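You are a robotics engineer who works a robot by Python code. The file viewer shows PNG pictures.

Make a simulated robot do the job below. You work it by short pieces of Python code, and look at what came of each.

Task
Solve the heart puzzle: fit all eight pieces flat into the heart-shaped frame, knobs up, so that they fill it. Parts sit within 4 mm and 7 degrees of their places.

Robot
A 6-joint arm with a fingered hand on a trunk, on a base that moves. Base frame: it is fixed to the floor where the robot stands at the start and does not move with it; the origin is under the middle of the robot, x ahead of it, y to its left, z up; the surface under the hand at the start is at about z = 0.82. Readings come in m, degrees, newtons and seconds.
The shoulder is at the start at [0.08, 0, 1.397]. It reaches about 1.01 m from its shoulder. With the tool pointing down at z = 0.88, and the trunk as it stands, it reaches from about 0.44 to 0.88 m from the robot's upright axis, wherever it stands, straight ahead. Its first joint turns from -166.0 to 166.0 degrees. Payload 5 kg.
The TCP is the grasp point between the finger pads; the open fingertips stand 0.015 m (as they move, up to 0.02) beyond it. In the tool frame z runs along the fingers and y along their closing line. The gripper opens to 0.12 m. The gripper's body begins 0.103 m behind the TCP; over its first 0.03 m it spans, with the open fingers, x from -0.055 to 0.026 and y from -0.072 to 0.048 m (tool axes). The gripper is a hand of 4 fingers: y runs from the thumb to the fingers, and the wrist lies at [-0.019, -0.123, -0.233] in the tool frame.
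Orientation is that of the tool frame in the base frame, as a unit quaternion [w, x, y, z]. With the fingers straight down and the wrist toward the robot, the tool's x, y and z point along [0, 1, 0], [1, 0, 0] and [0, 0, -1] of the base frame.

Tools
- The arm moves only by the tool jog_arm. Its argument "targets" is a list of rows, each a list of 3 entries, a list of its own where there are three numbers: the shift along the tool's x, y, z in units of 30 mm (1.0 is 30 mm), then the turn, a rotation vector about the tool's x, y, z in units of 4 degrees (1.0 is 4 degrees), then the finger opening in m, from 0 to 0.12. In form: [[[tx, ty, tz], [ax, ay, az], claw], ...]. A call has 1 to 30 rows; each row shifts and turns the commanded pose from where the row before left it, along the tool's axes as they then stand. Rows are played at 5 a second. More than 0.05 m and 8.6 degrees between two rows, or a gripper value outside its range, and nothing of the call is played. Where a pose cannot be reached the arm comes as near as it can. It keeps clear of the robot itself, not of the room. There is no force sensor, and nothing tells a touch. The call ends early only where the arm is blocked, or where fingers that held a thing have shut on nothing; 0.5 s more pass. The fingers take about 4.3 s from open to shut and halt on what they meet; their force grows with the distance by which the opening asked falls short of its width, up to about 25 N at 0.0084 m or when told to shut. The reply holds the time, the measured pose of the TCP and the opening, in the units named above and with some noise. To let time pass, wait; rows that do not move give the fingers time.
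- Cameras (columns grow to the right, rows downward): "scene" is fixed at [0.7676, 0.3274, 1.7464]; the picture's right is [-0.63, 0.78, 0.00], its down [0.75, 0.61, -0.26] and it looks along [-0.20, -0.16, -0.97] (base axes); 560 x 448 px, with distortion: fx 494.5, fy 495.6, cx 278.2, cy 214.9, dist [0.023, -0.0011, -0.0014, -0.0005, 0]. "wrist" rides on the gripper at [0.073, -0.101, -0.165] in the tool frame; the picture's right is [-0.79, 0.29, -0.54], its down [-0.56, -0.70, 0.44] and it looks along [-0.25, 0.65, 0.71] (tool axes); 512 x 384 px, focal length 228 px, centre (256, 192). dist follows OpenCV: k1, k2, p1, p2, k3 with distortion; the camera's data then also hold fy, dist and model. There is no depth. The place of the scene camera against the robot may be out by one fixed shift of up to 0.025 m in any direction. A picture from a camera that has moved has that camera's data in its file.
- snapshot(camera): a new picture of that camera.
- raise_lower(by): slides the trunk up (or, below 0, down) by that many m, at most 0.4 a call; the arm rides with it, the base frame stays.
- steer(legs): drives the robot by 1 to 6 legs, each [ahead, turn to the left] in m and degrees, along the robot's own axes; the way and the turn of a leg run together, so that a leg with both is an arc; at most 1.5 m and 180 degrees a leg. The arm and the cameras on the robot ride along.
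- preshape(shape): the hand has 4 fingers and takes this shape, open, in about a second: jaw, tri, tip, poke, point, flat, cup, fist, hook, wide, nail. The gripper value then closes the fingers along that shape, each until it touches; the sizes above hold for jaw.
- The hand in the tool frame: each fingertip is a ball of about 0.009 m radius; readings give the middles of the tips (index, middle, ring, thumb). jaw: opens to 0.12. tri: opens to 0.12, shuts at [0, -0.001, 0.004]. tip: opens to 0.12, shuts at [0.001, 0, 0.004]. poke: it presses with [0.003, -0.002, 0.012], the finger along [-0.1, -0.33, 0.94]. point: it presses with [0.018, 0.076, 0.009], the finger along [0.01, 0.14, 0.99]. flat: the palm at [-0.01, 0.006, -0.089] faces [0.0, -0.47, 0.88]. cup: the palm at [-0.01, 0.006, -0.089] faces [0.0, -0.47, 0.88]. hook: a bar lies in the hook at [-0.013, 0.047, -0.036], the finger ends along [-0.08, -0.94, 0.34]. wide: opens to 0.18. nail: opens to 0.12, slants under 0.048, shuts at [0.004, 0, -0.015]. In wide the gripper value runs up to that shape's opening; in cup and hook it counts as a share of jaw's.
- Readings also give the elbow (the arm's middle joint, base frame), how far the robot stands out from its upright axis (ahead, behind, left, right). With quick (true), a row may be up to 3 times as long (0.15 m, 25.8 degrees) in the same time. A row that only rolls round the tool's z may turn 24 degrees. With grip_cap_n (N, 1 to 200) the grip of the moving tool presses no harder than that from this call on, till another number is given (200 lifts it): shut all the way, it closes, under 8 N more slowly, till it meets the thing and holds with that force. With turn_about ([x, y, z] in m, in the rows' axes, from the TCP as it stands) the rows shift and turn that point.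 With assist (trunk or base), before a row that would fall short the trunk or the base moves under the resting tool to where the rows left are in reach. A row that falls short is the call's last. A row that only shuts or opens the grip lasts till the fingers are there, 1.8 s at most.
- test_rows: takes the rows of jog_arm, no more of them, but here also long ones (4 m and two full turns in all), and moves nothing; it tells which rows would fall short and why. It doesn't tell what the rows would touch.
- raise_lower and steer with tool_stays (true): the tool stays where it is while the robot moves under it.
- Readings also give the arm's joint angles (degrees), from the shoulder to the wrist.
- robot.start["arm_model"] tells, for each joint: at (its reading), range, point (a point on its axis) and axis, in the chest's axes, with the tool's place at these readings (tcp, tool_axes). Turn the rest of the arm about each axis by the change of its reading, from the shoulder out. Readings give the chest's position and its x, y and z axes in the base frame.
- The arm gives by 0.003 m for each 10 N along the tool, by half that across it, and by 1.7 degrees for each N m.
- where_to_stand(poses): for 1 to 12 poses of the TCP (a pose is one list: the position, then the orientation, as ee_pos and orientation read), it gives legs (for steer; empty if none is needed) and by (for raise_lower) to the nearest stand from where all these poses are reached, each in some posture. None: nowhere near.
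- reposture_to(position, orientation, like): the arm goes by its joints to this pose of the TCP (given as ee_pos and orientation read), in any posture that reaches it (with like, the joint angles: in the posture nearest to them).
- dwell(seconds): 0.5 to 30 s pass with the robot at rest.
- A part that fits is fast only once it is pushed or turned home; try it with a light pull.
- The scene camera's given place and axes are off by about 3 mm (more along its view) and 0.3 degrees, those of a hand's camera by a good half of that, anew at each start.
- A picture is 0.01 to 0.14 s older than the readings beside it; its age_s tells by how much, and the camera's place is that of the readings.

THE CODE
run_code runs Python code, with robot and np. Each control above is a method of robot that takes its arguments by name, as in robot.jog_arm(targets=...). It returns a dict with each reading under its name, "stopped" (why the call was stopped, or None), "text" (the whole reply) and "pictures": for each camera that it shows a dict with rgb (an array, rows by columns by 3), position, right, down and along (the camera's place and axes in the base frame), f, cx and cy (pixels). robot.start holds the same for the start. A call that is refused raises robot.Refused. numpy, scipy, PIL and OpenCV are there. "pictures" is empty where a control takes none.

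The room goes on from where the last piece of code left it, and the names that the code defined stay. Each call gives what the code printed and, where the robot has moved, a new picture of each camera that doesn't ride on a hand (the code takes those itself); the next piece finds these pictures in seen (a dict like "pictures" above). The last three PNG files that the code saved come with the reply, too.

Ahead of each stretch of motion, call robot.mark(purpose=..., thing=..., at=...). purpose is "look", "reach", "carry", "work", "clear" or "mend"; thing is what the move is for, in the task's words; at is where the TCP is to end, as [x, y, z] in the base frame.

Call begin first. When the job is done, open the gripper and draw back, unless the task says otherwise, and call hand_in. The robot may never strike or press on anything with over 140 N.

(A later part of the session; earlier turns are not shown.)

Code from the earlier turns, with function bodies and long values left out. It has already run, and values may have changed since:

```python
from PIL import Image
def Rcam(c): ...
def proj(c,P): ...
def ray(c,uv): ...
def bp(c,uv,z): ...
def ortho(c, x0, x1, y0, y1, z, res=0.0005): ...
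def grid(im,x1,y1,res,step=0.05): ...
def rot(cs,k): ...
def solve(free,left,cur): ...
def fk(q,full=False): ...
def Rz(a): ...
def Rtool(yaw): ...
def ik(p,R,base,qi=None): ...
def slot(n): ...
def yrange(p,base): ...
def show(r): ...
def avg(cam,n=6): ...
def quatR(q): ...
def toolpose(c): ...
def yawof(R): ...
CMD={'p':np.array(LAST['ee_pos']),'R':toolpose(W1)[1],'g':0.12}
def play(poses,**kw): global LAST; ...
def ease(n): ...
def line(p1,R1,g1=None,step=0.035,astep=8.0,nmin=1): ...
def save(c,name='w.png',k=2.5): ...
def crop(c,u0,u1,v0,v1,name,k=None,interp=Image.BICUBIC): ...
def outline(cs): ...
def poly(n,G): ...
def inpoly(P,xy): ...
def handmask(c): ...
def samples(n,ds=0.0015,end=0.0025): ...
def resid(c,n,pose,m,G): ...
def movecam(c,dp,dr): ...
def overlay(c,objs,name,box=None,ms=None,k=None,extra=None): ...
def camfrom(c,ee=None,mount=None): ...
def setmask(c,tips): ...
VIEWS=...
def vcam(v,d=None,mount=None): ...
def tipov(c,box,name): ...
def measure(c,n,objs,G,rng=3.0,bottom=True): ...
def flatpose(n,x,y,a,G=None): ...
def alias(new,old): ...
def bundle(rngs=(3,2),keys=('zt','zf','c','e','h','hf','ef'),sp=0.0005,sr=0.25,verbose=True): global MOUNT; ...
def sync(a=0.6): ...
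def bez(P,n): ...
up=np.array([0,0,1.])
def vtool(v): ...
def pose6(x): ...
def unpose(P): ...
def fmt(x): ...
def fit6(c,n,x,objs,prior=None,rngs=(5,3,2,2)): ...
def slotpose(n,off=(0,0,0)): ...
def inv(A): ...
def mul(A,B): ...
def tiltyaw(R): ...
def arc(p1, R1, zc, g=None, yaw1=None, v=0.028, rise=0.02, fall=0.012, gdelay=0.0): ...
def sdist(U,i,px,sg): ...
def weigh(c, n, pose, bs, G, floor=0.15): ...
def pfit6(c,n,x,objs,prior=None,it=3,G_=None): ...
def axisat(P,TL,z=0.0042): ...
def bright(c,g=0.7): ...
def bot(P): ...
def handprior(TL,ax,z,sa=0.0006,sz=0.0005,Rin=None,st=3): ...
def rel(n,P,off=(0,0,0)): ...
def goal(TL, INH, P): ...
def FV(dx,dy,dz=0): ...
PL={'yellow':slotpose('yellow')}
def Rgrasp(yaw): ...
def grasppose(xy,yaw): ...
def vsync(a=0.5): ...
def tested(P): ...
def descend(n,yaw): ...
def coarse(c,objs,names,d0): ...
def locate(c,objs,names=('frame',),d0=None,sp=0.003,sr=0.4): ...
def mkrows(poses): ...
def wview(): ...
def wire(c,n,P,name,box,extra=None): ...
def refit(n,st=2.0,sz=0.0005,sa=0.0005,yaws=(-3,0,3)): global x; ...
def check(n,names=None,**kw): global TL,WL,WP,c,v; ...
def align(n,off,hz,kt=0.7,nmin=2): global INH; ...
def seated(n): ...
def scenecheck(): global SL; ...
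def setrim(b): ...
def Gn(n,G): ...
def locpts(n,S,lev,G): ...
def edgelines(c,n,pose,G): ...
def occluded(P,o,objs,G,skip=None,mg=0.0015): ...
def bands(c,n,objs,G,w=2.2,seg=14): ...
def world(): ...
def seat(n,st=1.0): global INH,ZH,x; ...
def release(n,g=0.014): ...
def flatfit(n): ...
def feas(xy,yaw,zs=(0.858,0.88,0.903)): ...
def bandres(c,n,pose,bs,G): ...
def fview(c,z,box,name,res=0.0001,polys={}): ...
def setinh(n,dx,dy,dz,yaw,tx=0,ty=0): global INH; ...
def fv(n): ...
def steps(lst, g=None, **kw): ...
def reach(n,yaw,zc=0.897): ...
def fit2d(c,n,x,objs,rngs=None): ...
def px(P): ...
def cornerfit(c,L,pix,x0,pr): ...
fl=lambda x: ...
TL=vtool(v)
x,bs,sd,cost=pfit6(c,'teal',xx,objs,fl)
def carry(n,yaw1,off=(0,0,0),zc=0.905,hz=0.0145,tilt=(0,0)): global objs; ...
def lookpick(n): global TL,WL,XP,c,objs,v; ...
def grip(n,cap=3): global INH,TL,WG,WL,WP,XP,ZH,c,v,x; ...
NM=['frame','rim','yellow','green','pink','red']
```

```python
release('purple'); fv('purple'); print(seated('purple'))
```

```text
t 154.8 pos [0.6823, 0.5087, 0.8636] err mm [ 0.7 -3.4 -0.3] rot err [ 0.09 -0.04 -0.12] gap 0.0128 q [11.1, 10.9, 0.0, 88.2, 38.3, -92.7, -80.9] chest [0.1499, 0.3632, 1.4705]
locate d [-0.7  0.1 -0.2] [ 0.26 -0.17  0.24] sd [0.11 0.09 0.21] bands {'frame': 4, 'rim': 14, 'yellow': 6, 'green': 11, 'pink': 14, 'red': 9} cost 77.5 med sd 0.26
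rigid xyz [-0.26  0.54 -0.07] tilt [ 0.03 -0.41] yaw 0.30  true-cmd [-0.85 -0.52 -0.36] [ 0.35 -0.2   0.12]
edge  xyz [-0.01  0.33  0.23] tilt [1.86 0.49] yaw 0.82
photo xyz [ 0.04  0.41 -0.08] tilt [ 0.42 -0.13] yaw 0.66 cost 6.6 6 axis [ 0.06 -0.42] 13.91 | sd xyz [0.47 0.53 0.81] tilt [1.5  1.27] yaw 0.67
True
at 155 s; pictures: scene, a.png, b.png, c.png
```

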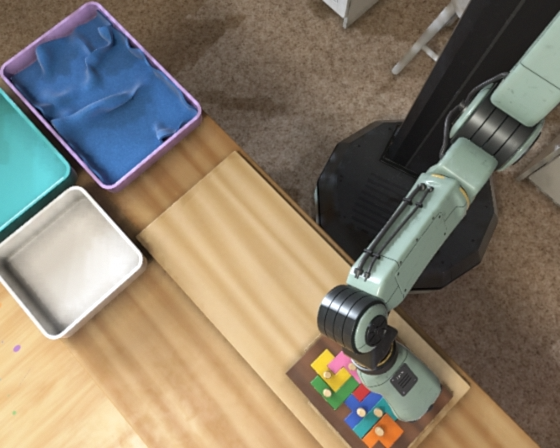

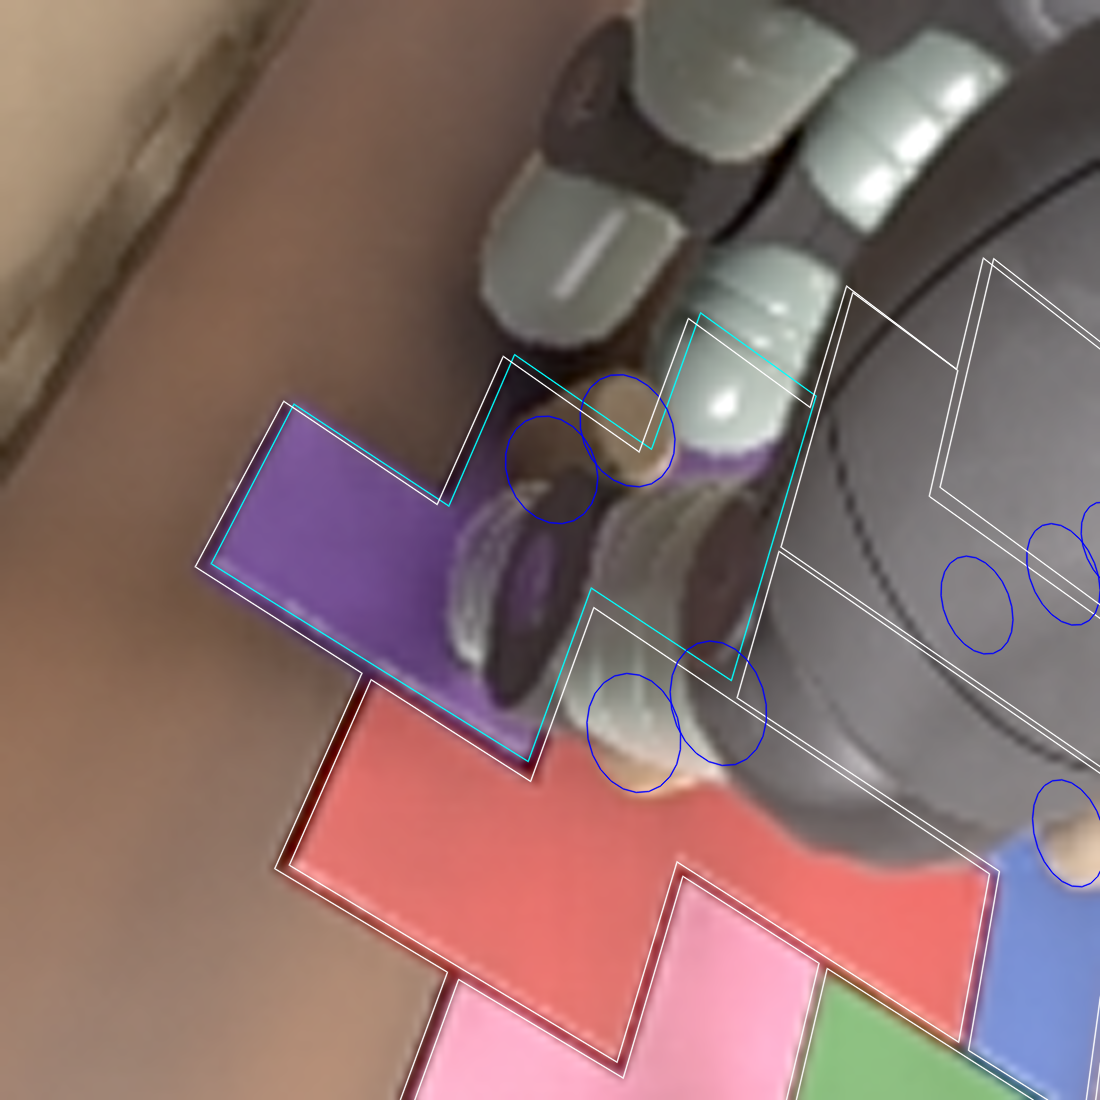

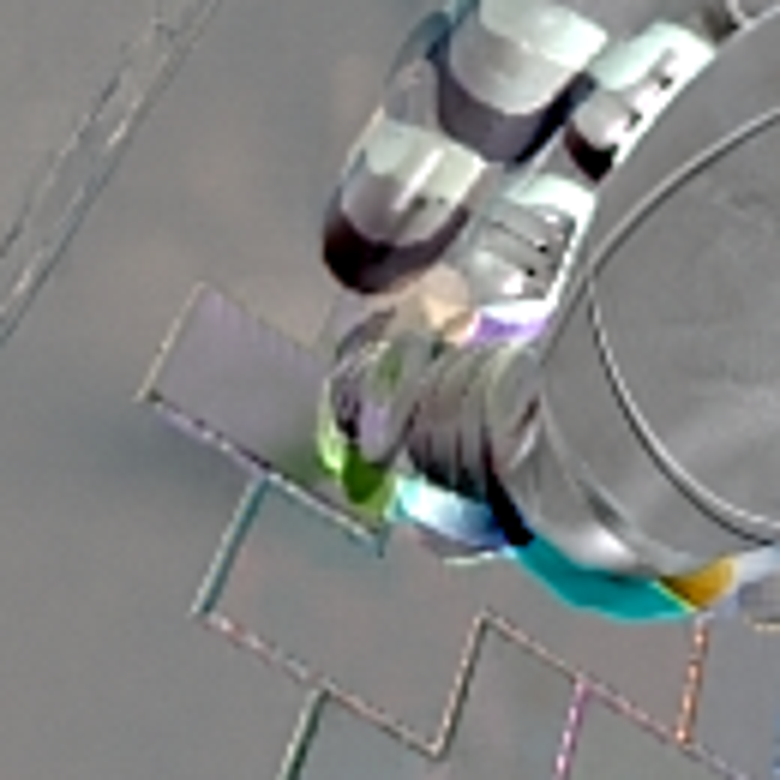

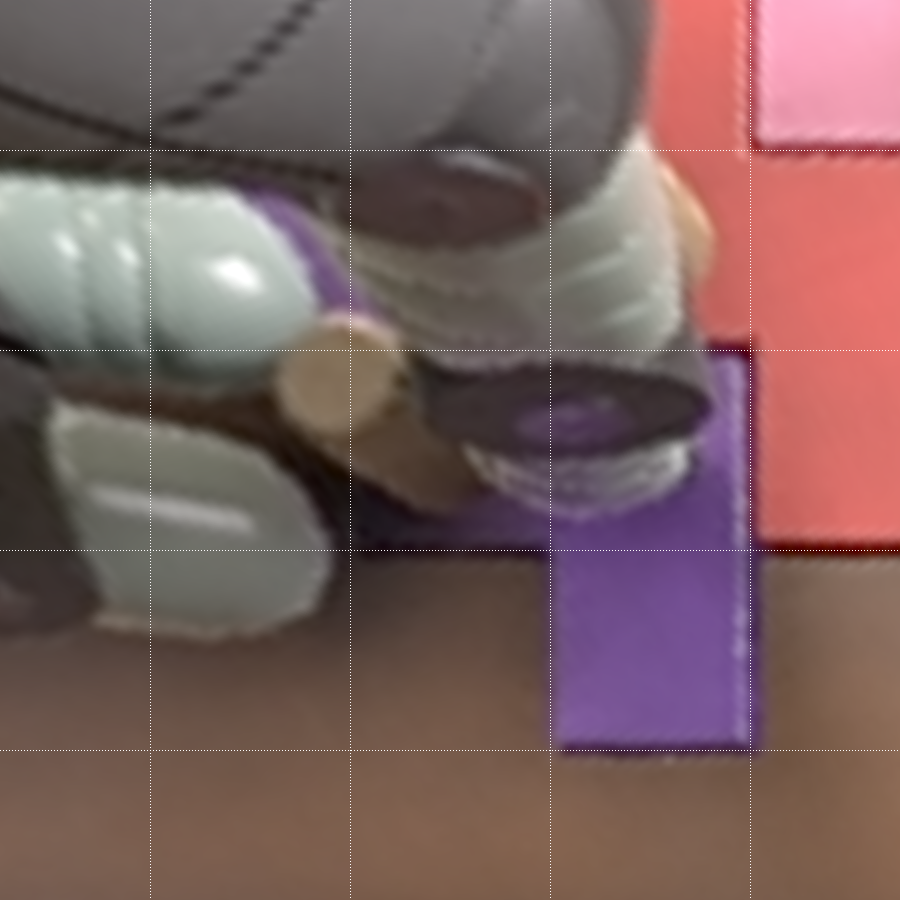

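```python
PL['purple']=slotpose('purple')
p0=CMD['p'].copy(); R=CMD['R']; p1=np.array([0.585,0.50,1.0])
a=p0+up*0.03; ctrl=np.r_[p0[:2],0.975]
P=[(p0+up*0.006,R,0.014),(p0+up*0.016,R,0.014),(a,R,0.014)]
for t in (0.09,0.2,0.33,0.48,0.63,0.77,0.89,0.97,1.0):
    P.append(((1-t)**2*a+2*t*(1-t)*ctrl+t*t*p1,R,0.014+(0.07-0.014)*min(1,t*1.3)))
t=tested(P); assert t['text'].startswith('every')
robot.mark(purpose='clear',thing='heart puzzle',at=p1.tolist())
r=play(P)
scenecheck()
WL=wview(); Image.fromarray(np.clip(WL['rgb'],0,255).astype(np.uint8)).resize((1280,960),Image.BICUBIC).save('w.png')
```

```text
test: every row is in reach
fingertips at the last pose, as now bent (base frame): [[0.576, 0.513, 0.995], [0.598, 0.511, 0.996], [0.616, 0.483, 1.067], [0.584, 0.478, 0.996]]
t 157.5 pos [0.5864, 0.4958, 0.9987] err mm [ 1.4 -4.2 -1.3] rot err [-0.03 -0.15 -0.23] gap 0.0673 q [13.1, 2.8, 0.0, 122.1, 42.8, -113.6, -65.3] chest [0.1498, 0.3631, 1.4704]
at 158 s; pictures: scene, s.png, w.png
```

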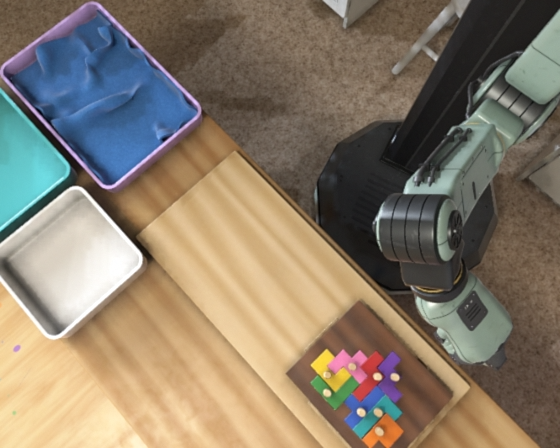

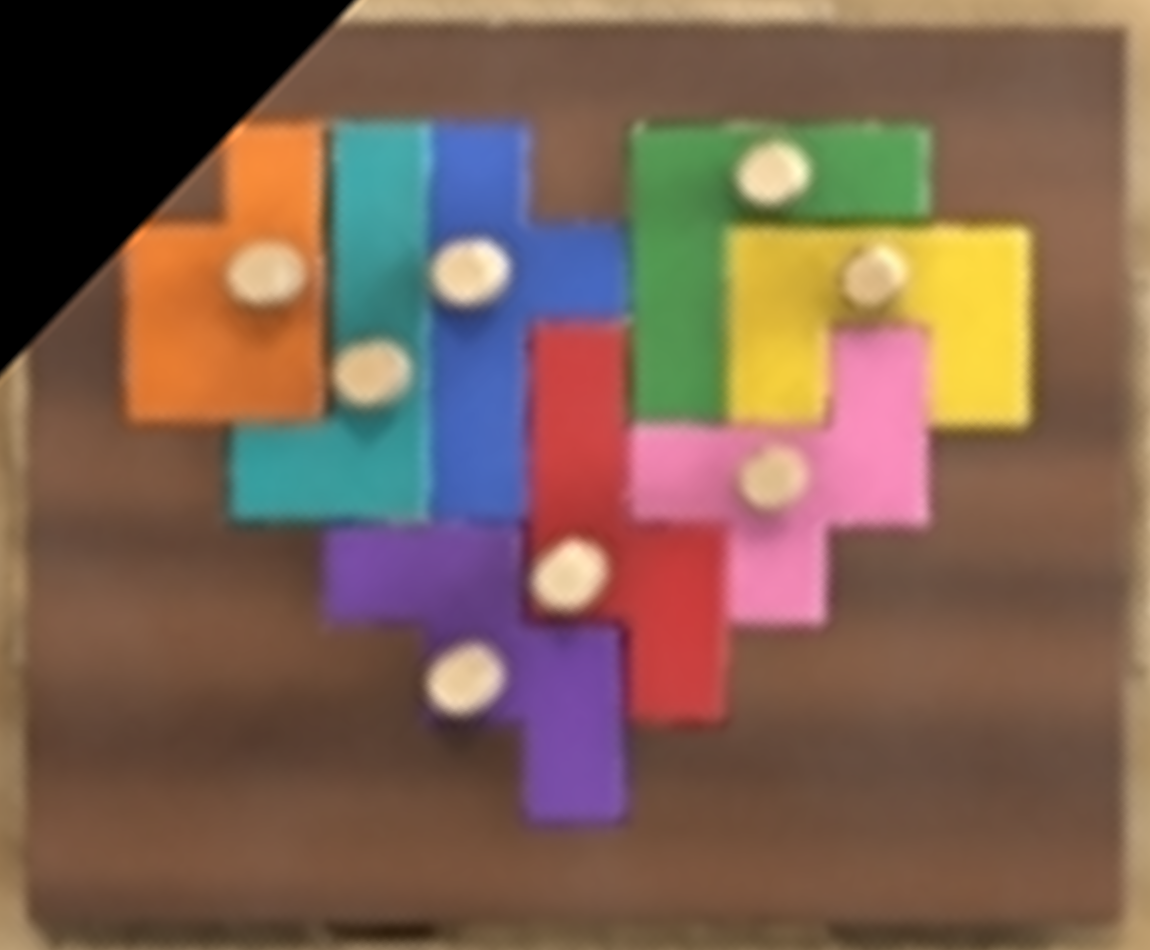

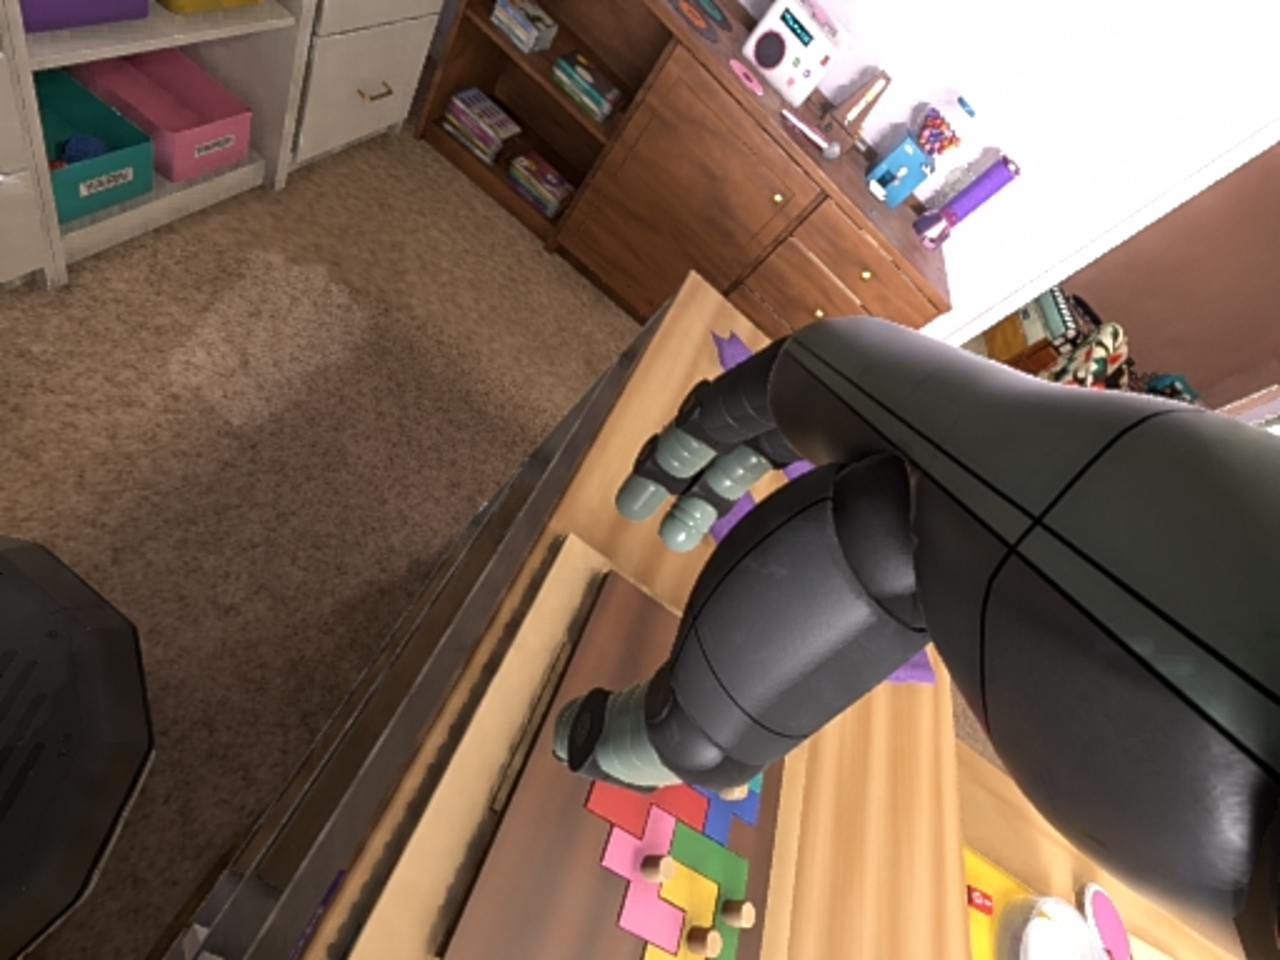

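```python
cs=movecam(SL,VIEWS[3]['d'][:3],VIEWS[3]['d'][3:]); objs=world()
for n in PL:
    sp,sR=slotpose(n); x0=np.array([sp[0],sp[1],np.degrees(np.arctan2(sR[1,0],sR[0,0]))])
    try:
        x6=unpose(slotpose(n)); pr=lambda x:np.r_[(x[2]-x6[2])/0.0001,x[3:5]/0.001]
        xe=fit6(cs,n,x6,objs,pr,rngs=(2,2,1.5))[0]; print(n,fmt(rel(n,pose6(xe))))
    except Exception as e: print(n,'err',e)
A=robot.start['pictures']['scene']['rgb'].astype(np.uint8); B=np.clip(SL['rgb'],0,255).astype(np.uint8)
Image.fromarray(np.hstack([A,B])).resize((1680,672),Image.BICUBIC).save('cmp.png')
```

```text
yellow xyz [ 0.02 -0.22  0.  ] tilt [0. 0.] yaw -0.20
green xyz [-0.78 -0.47  0.  ] tilt [0. 0.] yaw -1.63
pink xyz [-0.03 -0.32  0.  ] tilt [-0.  0.] yaw -1.33
blue xyz [ 0.94 -0.63  0.  ] tilt [-0. -0.] yaw -0.18
red xyz [1.34 1.16 0.  ] tilt [-0.  0.] yaw -1.44
teal xyz [ 1.32  0.05 -0.  ] tilt [-0. -0.] yaw 1.85
orange xyz [0.18 0.56 0.  ] tilt [-0. -0.] yaw -0.37
purple xyz [ 0.56  0.78 -0.  ] tilt [-0.  0.] yaw -0.08
at 158 s; pictures: cmp.png
```

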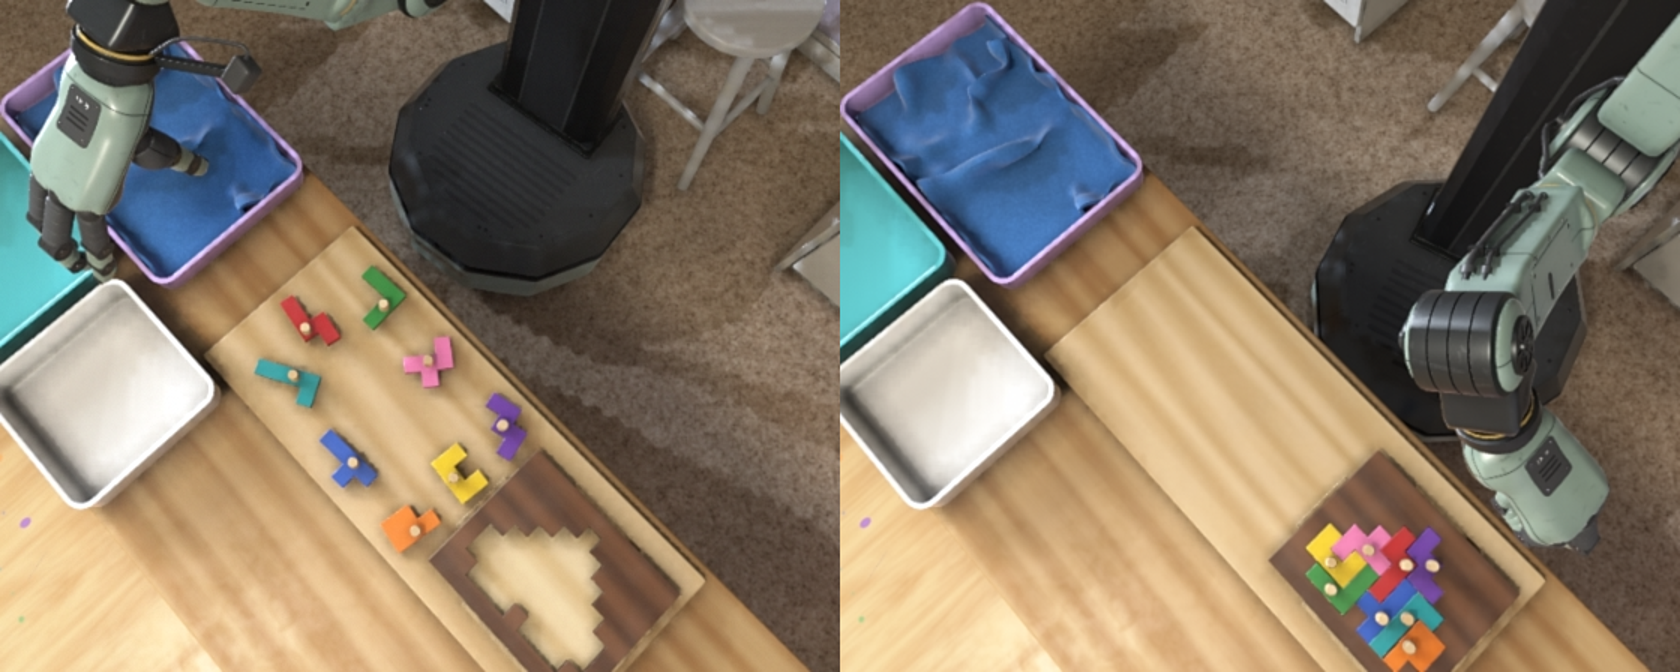

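Request:
hand_in()

```text
Handed in.
```

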